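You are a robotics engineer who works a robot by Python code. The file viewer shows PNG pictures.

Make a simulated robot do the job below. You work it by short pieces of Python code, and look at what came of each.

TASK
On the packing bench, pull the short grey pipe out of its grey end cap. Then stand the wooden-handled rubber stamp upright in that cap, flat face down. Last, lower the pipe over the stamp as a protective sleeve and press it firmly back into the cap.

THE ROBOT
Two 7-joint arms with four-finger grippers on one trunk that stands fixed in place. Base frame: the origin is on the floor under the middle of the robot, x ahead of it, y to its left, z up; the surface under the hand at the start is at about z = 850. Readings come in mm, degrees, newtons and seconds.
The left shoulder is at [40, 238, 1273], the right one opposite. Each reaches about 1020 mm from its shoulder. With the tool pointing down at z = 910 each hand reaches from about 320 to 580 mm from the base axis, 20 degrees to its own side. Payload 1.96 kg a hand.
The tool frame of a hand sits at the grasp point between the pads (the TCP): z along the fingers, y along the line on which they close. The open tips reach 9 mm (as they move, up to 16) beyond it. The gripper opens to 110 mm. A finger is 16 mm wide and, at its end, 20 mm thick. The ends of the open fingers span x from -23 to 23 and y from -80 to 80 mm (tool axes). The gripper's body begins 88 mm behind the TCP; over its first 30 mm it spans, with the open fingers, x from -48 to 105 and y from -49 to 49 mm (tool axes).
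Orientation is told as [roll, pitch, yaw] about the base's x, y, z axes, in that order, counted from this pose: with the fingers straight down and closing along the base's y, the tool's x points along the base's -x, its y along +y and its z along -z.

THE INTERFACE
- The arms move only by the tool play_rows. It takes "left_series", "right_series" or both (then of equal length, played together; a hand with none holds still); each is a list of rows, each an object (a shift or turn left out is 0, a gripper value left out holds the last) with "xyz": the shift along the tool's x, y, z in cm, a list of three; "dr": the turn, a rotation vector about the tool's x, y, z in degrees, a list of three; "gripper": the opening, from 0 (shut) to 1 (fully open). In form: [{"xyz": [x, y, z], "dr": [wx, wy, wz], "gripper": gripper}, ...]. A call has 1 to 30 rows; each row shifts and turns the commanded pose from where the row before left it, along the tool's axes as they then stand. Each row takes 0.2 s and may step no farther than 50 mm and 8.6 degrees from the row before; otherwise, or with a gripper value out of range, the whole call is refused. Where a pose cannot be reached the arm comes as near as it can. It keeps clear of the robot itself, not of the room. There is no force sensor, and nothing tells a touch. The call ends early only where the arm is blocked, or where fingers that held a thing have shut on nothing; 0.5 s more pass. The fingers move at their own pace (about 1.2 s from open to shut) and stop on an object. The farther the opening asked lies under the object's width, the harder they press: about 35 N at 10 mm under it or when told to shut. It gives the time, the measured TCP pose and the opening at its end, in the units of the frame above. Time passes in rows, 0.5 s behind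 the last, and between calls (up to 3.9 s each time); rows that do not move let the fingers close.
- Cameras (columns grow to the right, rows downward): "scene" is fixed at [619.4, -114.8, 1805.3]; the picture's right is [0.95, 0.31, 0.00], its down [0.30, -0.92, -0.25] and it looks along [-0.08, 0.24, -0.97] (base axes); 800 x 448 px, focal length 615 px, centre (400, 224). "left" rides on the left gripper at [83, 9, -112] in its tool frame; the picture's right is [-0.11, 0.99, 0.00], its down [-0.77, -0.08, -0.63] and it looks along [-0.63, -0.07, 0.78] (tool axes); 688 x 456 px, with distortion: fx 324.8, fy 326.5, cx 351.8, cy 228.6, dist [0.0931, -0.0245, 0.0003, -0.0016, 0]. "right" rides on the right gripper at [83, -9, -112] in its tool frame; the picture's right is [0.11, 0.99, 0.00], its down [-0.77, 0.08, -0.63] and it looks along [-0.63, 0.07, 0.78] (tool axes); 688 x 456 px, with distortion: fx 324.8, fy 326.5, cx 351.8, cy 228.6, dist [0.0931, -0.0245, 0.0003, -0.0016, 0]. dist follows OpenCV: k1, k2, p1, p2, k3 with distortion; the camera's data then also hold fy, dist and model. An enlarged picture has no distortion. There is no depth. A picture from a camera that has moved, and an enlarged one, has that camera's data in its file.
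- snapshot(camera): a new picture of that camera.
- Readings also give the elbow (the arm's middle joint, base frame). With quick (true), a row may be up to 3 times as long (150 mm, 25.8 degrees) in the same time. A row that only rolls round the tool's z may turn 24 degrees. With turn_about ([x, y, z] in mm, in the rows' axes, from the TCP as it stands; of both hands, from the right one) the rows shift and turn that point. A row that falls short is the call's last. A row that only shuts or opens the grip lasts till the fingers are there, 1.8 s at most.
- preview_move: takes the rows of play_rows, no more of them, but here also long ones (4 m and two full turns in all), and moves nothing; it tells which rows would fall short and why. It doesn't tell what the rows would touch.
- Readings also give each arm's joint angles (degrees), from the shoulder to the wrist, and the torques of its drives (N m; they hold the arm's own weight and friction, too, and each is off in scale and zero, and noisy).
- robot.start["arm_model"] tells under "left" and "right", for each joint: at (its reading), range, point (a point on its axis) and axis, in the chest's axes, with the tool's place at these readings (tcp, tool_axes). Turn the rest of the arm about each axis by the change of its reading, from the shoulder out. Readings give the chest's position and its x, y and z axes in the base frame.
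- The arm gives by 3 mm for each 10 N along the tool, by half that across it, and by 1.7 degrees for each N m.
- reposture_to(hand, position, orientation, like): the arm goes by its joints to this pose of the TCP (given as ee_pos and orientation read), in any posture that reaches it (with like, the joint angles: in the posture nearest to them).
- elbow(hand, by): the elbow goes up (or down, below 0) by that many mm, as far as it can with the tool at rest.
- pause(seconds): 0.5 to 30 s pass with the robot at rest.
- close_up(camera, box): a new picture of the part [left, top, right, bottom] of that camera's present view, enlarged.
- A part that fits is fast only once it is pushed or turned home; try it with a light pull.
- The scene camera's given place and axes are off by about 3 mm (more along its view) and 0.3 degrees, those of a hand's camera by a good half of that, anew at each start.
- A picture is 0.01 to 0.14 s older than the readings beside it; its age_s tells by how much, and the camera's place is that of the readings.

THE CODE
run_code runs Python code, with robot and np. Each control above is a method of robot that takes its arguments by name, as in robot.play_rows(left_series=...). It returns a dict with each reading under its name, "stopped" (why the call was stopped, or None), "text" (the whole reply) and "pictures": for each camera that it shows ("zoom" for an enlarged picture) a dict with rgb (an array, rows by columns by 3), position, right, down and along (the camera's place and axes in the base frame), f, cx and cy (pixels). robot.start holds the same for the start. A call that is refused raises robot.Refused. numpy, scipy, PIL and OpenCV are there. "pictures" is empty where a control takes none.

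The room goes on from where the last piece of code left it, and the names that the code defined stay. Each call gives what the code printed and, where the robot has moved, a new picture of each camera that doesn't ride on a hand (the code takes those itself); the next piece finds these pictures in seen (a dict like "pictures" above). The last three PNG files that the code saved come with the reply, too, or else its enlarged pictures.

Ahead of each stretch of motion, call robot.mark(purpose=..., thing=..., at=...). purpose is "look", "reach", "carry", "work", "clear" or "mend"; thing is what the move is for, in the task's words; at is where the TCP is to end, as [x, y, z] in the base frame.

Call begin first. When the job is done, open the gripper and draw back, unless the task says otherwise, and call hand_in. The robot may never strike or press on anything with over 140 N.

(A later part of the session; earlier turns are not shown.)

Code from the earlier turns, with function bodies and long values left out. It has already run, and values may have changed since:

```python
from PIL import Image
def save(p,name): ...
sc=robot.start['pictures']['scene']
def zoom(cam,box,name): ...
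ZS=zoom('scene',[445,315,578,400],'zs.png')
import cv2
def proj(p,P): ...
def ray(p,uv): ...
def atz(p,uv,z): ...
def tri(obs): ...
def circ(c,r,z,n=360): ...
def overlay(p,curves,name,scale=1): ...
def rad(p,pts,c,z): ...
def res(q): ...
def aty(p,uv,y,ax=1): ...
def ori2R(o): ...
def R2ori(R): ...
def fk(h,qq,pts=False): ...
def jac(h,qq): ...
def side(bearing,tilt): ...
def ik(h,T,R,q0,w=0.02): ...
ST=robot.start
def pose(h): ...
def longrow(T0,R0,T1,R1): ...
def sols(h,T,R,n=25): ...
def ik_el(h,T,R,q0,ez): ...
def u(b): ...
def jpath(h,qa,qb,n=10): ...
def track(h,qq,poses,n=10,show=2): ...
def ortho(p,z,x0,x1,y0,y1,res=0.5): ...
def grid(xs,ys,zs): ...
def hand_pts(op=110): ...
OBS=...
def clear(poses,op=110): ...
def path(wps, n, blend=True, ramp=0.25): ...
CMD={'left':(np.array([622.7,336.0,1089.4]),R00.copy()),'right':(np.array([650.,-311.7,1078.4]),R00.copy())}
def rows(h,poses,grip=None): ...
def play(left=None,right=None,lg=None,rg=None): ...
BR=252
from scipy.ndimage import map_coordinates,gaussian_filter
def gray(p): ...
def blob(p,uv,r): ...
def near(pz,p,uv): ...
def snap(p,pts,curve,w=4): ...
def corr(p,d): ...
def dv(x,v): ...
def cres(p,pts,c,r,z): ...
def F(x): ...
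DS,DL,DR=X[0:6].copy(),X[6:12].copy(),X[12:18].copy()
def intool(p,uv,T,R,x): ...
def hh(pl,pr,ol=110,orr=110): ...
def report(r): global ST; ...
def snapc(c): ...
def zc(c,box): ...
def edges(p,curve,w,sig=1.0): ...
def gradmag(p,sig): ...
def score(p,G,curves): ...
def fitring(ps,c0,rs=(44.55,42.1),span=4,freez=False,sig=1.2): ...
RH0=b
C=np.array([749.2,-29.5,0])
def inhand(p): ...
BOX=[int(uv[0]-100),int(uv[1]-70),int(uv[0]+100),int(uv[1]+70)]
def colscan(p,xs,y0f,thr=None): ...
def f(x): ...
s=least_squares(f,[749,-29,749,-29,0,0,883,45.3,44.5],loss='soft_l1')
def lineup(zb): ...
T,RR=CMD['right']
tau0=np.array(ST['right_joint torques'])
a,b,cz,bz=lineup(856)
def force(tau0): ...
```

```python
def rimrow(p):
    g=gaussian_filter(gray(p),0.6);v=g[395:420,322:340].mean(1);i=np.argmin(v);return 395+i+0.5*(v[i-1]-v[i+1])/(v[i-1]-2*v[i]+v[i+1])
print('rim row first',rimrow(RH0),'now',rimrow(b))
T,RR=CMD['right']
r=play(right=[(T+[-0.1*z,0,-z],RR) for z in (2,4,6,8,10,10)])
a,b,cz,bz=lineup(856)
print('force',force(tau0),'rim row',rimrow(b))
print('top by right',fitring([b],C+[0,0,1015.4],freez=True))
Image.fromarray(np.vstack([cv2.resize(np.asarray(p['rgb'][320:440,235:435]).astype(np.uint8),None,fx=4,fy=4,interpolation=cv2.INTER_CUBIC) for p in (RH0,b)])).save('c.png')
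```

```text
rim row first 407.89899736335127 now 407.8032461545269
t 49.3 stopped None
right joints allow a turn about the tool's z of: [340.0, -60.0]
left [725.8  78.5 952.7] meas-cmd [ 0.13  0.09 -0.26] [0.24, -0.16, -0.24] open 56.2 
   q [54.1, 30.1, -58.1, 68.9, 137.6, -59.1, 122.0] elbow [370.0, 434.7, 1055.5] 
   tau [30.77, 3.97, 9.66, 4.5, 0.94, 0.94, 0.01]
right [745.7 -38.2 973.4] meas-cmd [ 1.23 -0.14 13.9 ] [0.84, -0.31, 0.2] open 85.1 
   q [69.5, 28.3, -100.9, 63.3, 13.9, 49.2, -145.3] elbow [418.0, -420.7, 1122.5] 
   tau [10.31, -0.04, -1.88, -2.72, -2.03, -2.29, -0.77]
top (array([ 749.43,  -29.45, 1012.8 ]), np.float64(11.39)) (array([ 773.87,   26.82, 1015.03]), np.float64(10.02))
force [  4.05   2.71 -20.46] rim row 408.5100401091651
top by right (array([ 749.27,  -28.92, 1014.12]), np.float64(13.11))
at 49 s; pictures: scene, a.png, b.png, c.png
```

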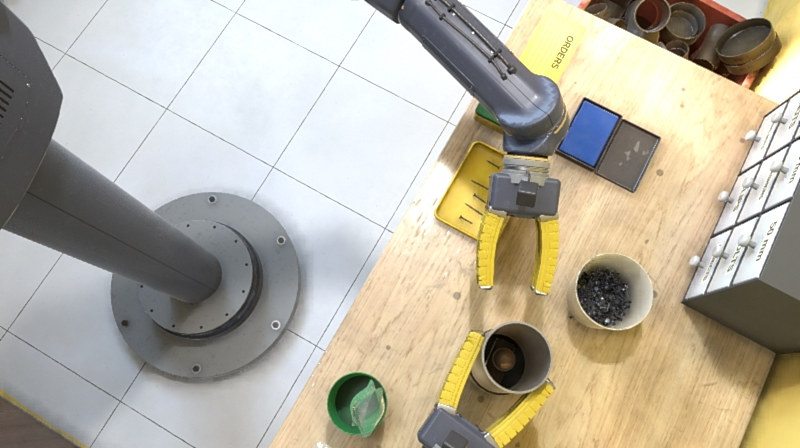

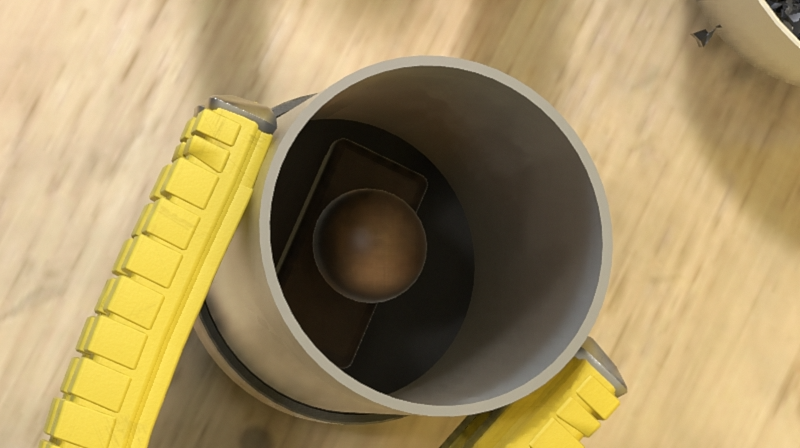

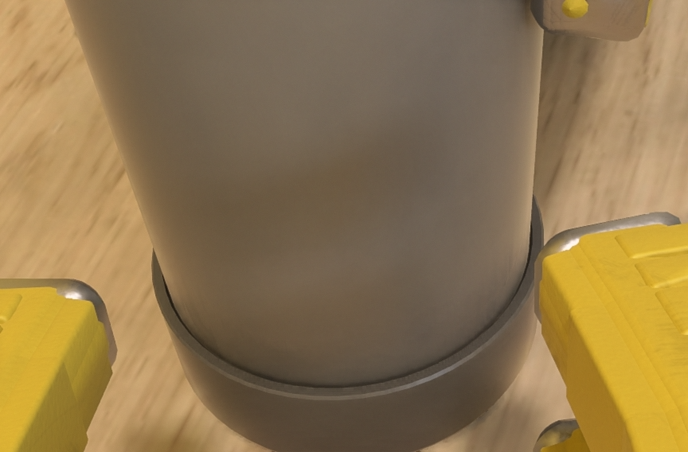

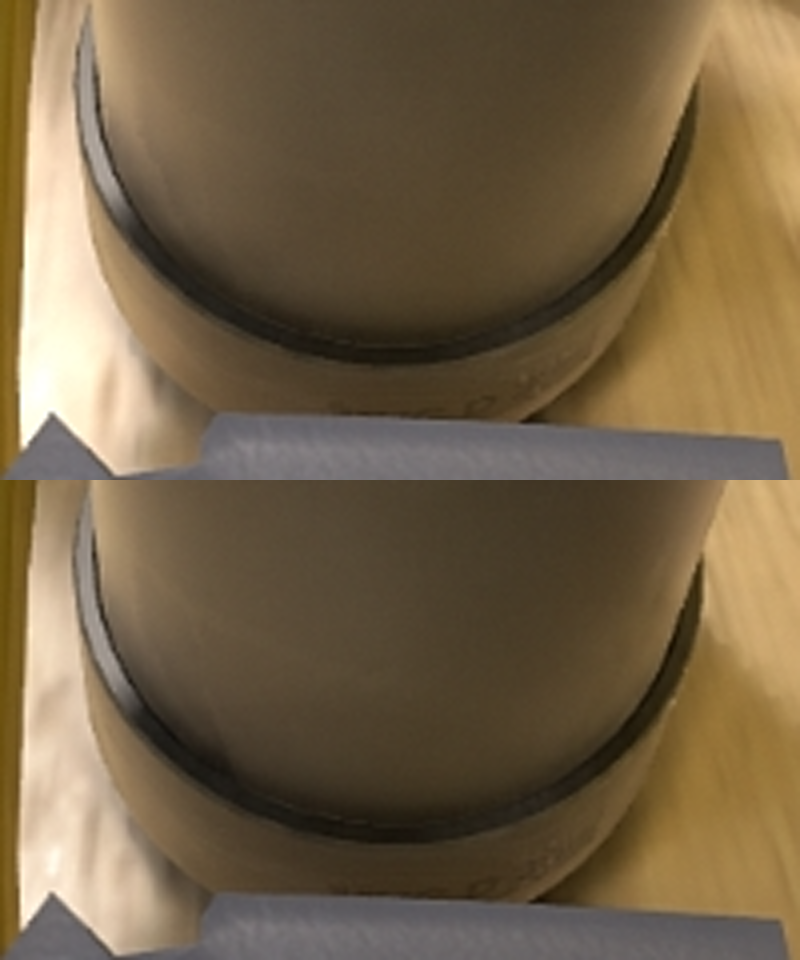

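```python
T,RR=CMD['right'];Tup=np.array([745.4,T[1],982.5])
czp=cz
robot.mark(purpose='work',thing='short grey pipe',at=[float(v) for v in Tup])
r=play(right=path([(T,RR),(Tup,RR)],7,ramp=0.3))
a,b,cz,bz=lineup(856)
print('force',force(tau0),'rim row',rimrow(b))
print('top by right',fitring([b],C+[0,0,1022],freez=True))
Image.fromarray(np.vstack([czp['rgb'],cz['rgb']]).astype(np.uint8)).save('b.png')
Image.fromarray(np.vstack([cv2.resize(np.asarray(p['rgb'][320:440,235:435]).astype(np.uint8),None,fx=4,fy=4,interpolation=cv2.INTER_CUBIC) for p in (RH0,b)])).save('c.png')
```

```text
t 51.1 stopped None
right joints allow a turn about the tool's z of: [340.0, -60.0]
left [726.3  78.8 952.3] meas-cmd [ 0.63  0.39 -0.66] [0.32, -0.07, -0.22] open 56.2 
   q [54.1, 30.2, -58.1, 69.0, 137.6, -59.1, 122.0] elbow [373.2, 436.3, 1055.0] 
   tau [30.54, 5.2, 10.49, 4.83, 1.05, 0.93, 0.1]
right [745.9 -37.3 980.9] meas-cmd [ 0.5   0.76 -1.6 ] [-0.1, 0.0, -0.0] open 84.5 
   q [70.6, 29.3, -100.9, 65.6, 13.8, 46.6, -143.6] elbow [418.9, -426.7, 1136.1] 
   tau [23.89, 0.19, 9.34, 1.32, 0.5, 1.12, -0.63]
top (array([ 749.64,  -28.71, 1020.3 ]), np.float64(11.29)) (array([ 774.44,   28.71, 1015.19]), np.float64(11.72))
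force [-2.32 -0.95  2.46] rim row 406.3969338018152
top by right (array([ 749.19,  -25.21, 1021.81]), np.float64(11.72))
at 51 s; pictures: scene, a.png, b.png, c.png
```

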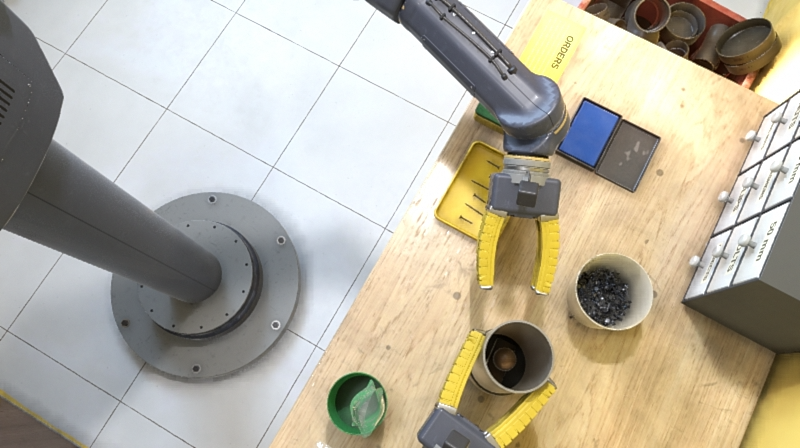

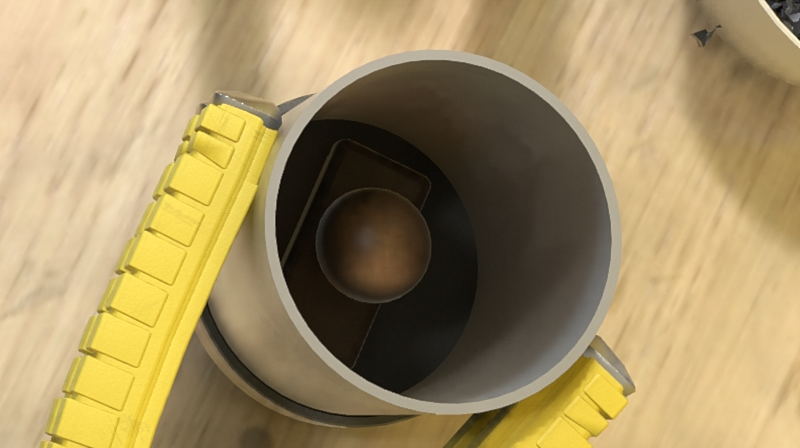

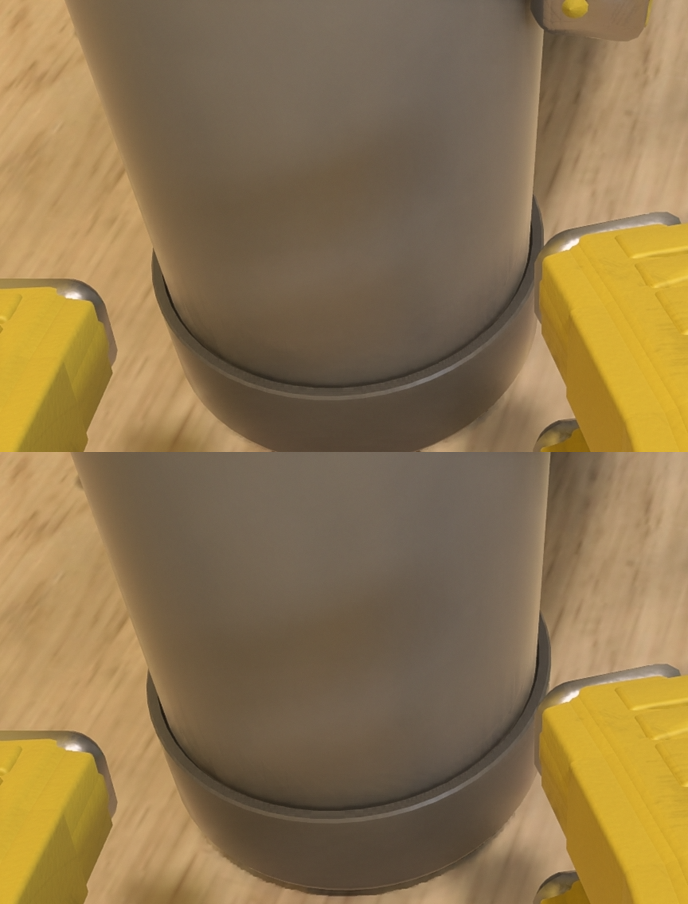

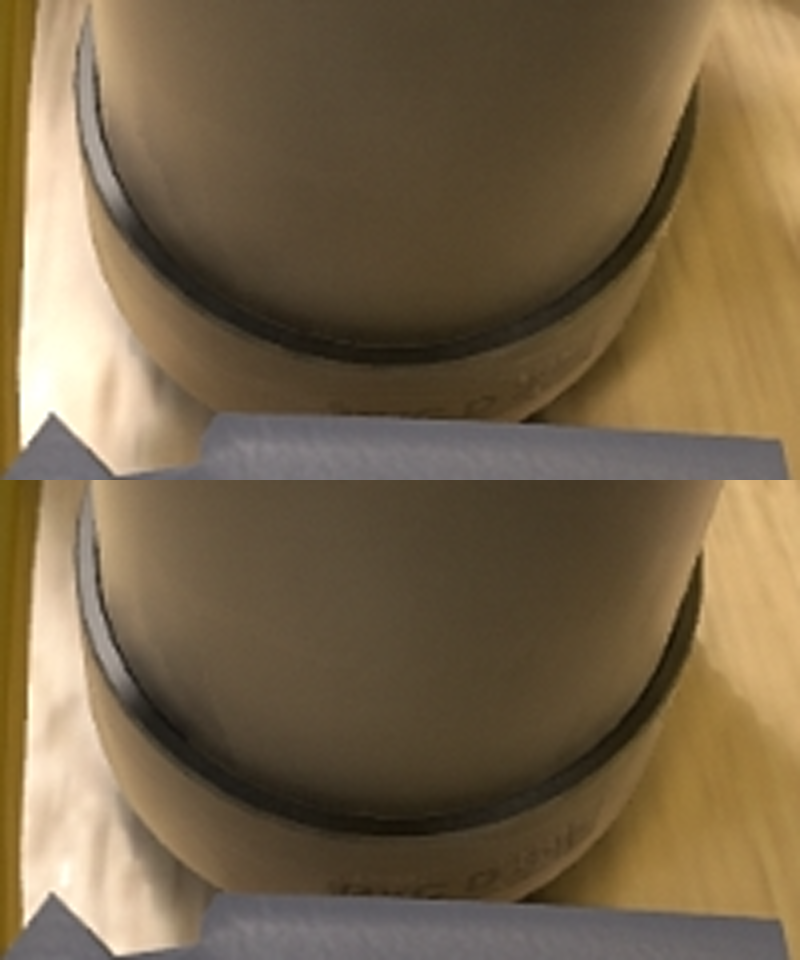

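```python
T,RR=CMD['right'];Td=np.array([T[0],T[1],972.5])
robot.mark(purpose='carry',thing='short grey pipe in its end cap',at=[float(v) for v in Td])
r=play(right=path([(T,RR),(Td,RR)],4,ramp=0.5))
Rend=(C+[0,0,1050]+115*u(BR),RR);TL,RL=CMD['left'];Lend=(TL+45*u(102)+[0,0,75],RL)
OBS['pipe']=(C[0],C[1],44.5,1015.4)
pr=[(Td,RR)]+path([(Td,RR),(Td+45*u(BR)+[0,0,20],RR),Rend],10,ramp=0.4)
pl=[(TL,RL)]+path([(TL,RL),Lend],10,ramp=0.4)
print(clear(pr),clear(pl[:5],56),clear(pl[5:]))
robot.mark(purpose='clear',thing='short grey pipe',at=[float(v) for v in Rend[0]])
r=play(right=[(Td,RR)],rg=1)
assert ST['right_opening']>105
r=play(left=pl[1:],right=pr[1:],lg=[0.5]*4+[1]*6,rg=1)
a=zc('scene',[445,315,578,400]);b=snapc('right');c=snapc('left');bz=zc('right',[270,95,430,350])
print('top',fitring([a,bz],C+[0,0,1015.4],freez=True),fitring([a],C+[0,0,1015.4],freez=True),'start',fitring([corr(ZS,DS)],C+[0,0,1015.4],freez=True))
save(a,'a.png');Image.fromarray(np.vstack([b['rgb'],c['rgb']]).astype(np.uint8)).save('b.png')
sf=robot.snapshot(camera='scene')['pictures']['scene']
Image.fromarray((np.abs(sf['rgb'].astype(int)-sc['rgb']).clip(0,85)*3).astype(np.uint8)).save('c.png')
```

```text
t 52.4 stopped None
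right joints allow a turn about the tool's z of: [340.0, -60.0]
left [726.2  78.8 952.4] meas-cmd [ 0.53  0.39 -0.56] [0.32, -0.07, -0.22] open 56.2 
   q [54.1, 30.2, -58.1, 69.0, 137.6, -59.1, 122.0] elbow [373.2, 436.3, 1055.0] 
   tau [31.03, 4.12, 10.04, 4.49, 0.9, 0.98, 0.17]
right [744.3 -38.3 973.2] meas-cmd [-1.1  -0.24  0.7 ] [0.06, -0.08, 0.0] open 84.5 
   q [70.2, 28.7, -101.8, 64.4, 14.9, 48.0, -145.4] elbow [416.8, -423.7, 1130.1] 
   tau [21.82, 0.42, 7.53, 0.79, 0.12, 0.81, -0.61]
{('fing', 'bag'): 25.8, ('fing', 'pipe'): 8.0, ('body', 'bag'): 24.6, ('body', 'bowl'): 24.5, ('wrist', 'bag'): 26.2, ('wrist', 'bowl'): 25.5} {} {}
t 53.1 stopped None
right joints allow a turn about the tool's z of: [340.0, -60.0]
left [726.2  78.9 952.4] meas-cmd [ 0.53  0.49 -0.56] [0.32, -0.07, -0.22] open 56.2 
   q [54.1, 30.2, -58.1, 69.0, 137.6, -59.1, 122.0] elbow [373.2, 436.3, 1055.0] 
   tau [30.43, 3.53, 10.57, 4.4, 0.98, 0.7, 0.08]
right [746.  -37.5 972.4] meas-cmd [ 0.6   0.56 -0.1 ] [0.14, -0.15, 0.0] open 110.0 
   q [70.1, 28.6, -101.7, 64.2, 14.8, 48.1, -145.4] elbow [417.3, -419.8, 1127.1] 
   tau [22.33, 0.57, 7.52, 0.69, 0.23, 0.79, -0.65]
t 55.7 stopped None
left joints allow a turn about the tool's z of: [330.0, -60.0]
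right joints allow a turn about the tool's z of: [340.0, -70.0]
left [ 716.6  122.7 1026.7] meas-cmd [ 0.29  0.27 -1.26] [0.24, -0.2, 0.06] open 110.3 
   q [58.7, 37.7, -59.3, 77.0, 140.4, -59.9, 128.5] elbow [362.5, 484.1, 1096.6] 
   tau [29.26, 5.03, 12.32, 2.53, 1.01, 0.9, 0.07]
right [ 712.8 -138.4 1050. ] meas-cmd [-0.86  0.47  0.  ] [0.1, -0.17, 0.0] open 110.0 
   q [77.6, 43.4, -104.1, 78.7, 13.2, 47.9, -140.7] elbow [376.0, -519.0, 1189.9] 
   tau [19.93, 0.32, 8.72, -0.7, 0.27, 0.86, -0.7]
top (array([ 748.5 ,  -30.03, 1014.7 ]), np.float64(21.72)) (array([ 748.95,  -29.85, 1012.66]), np.float64(10.88)) start (array([ 749.67,  -29.61, 1014.05]), np.float64(11.15))
at 56 s; pictures: scene, a.png, b.png, c.png
```

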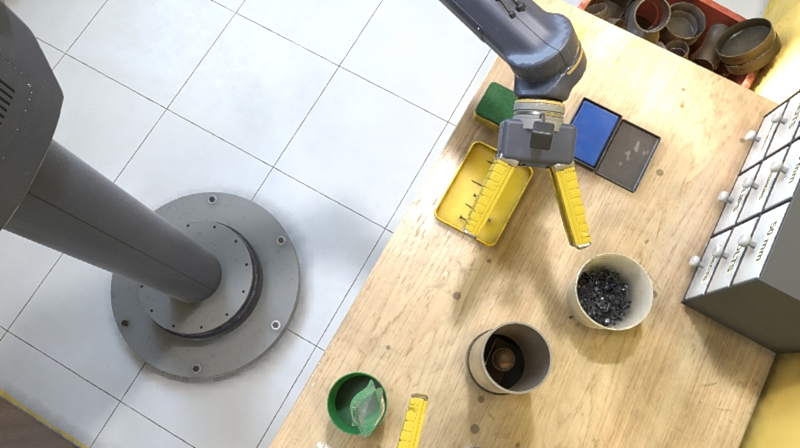

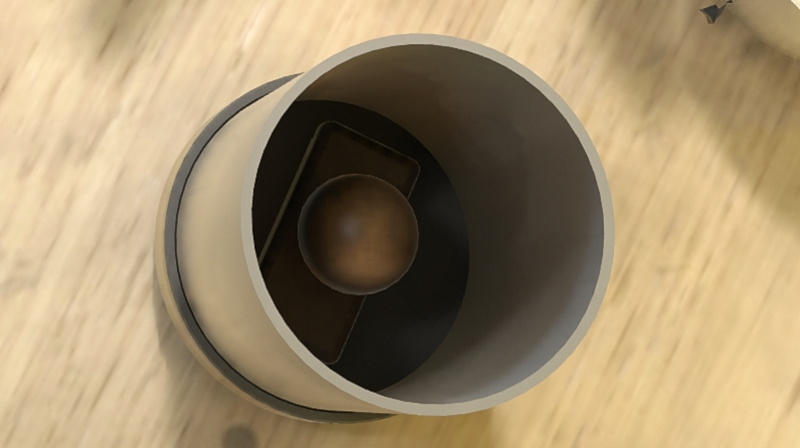

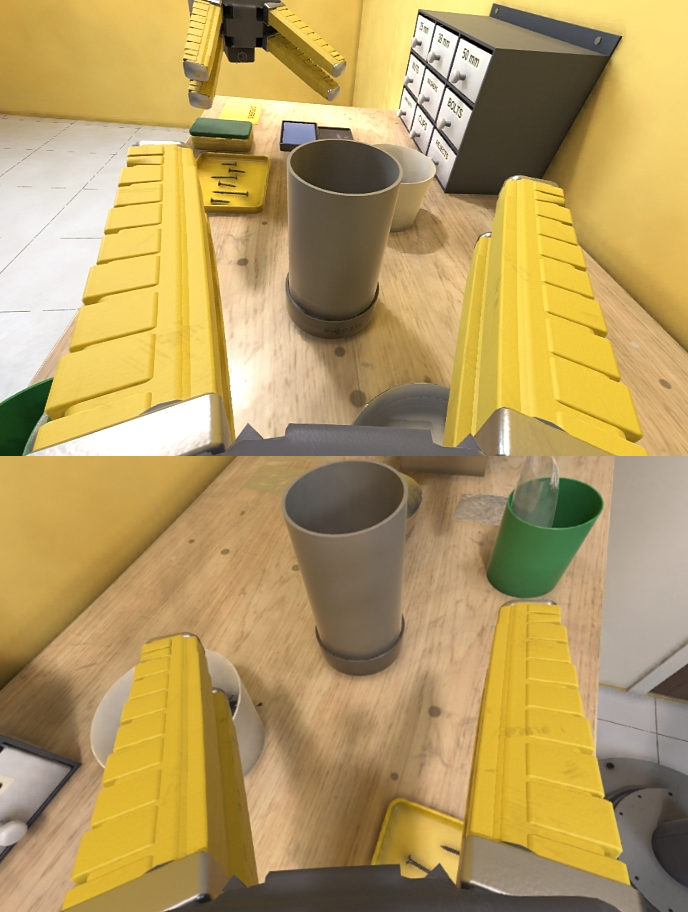

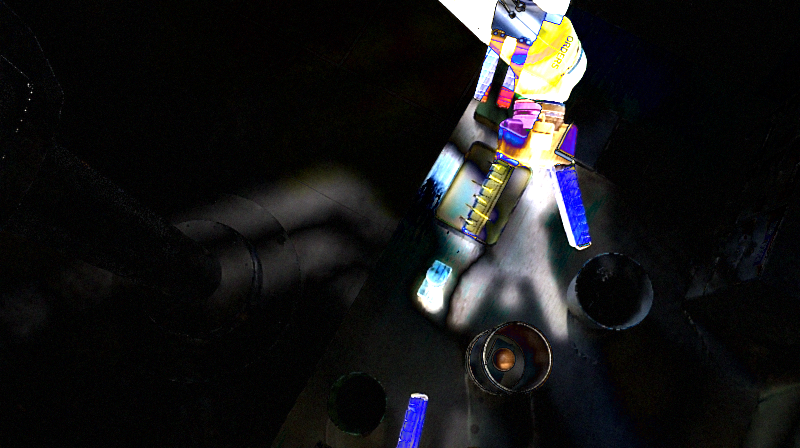

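Request:
hand_in()

```text
Handed in.
```

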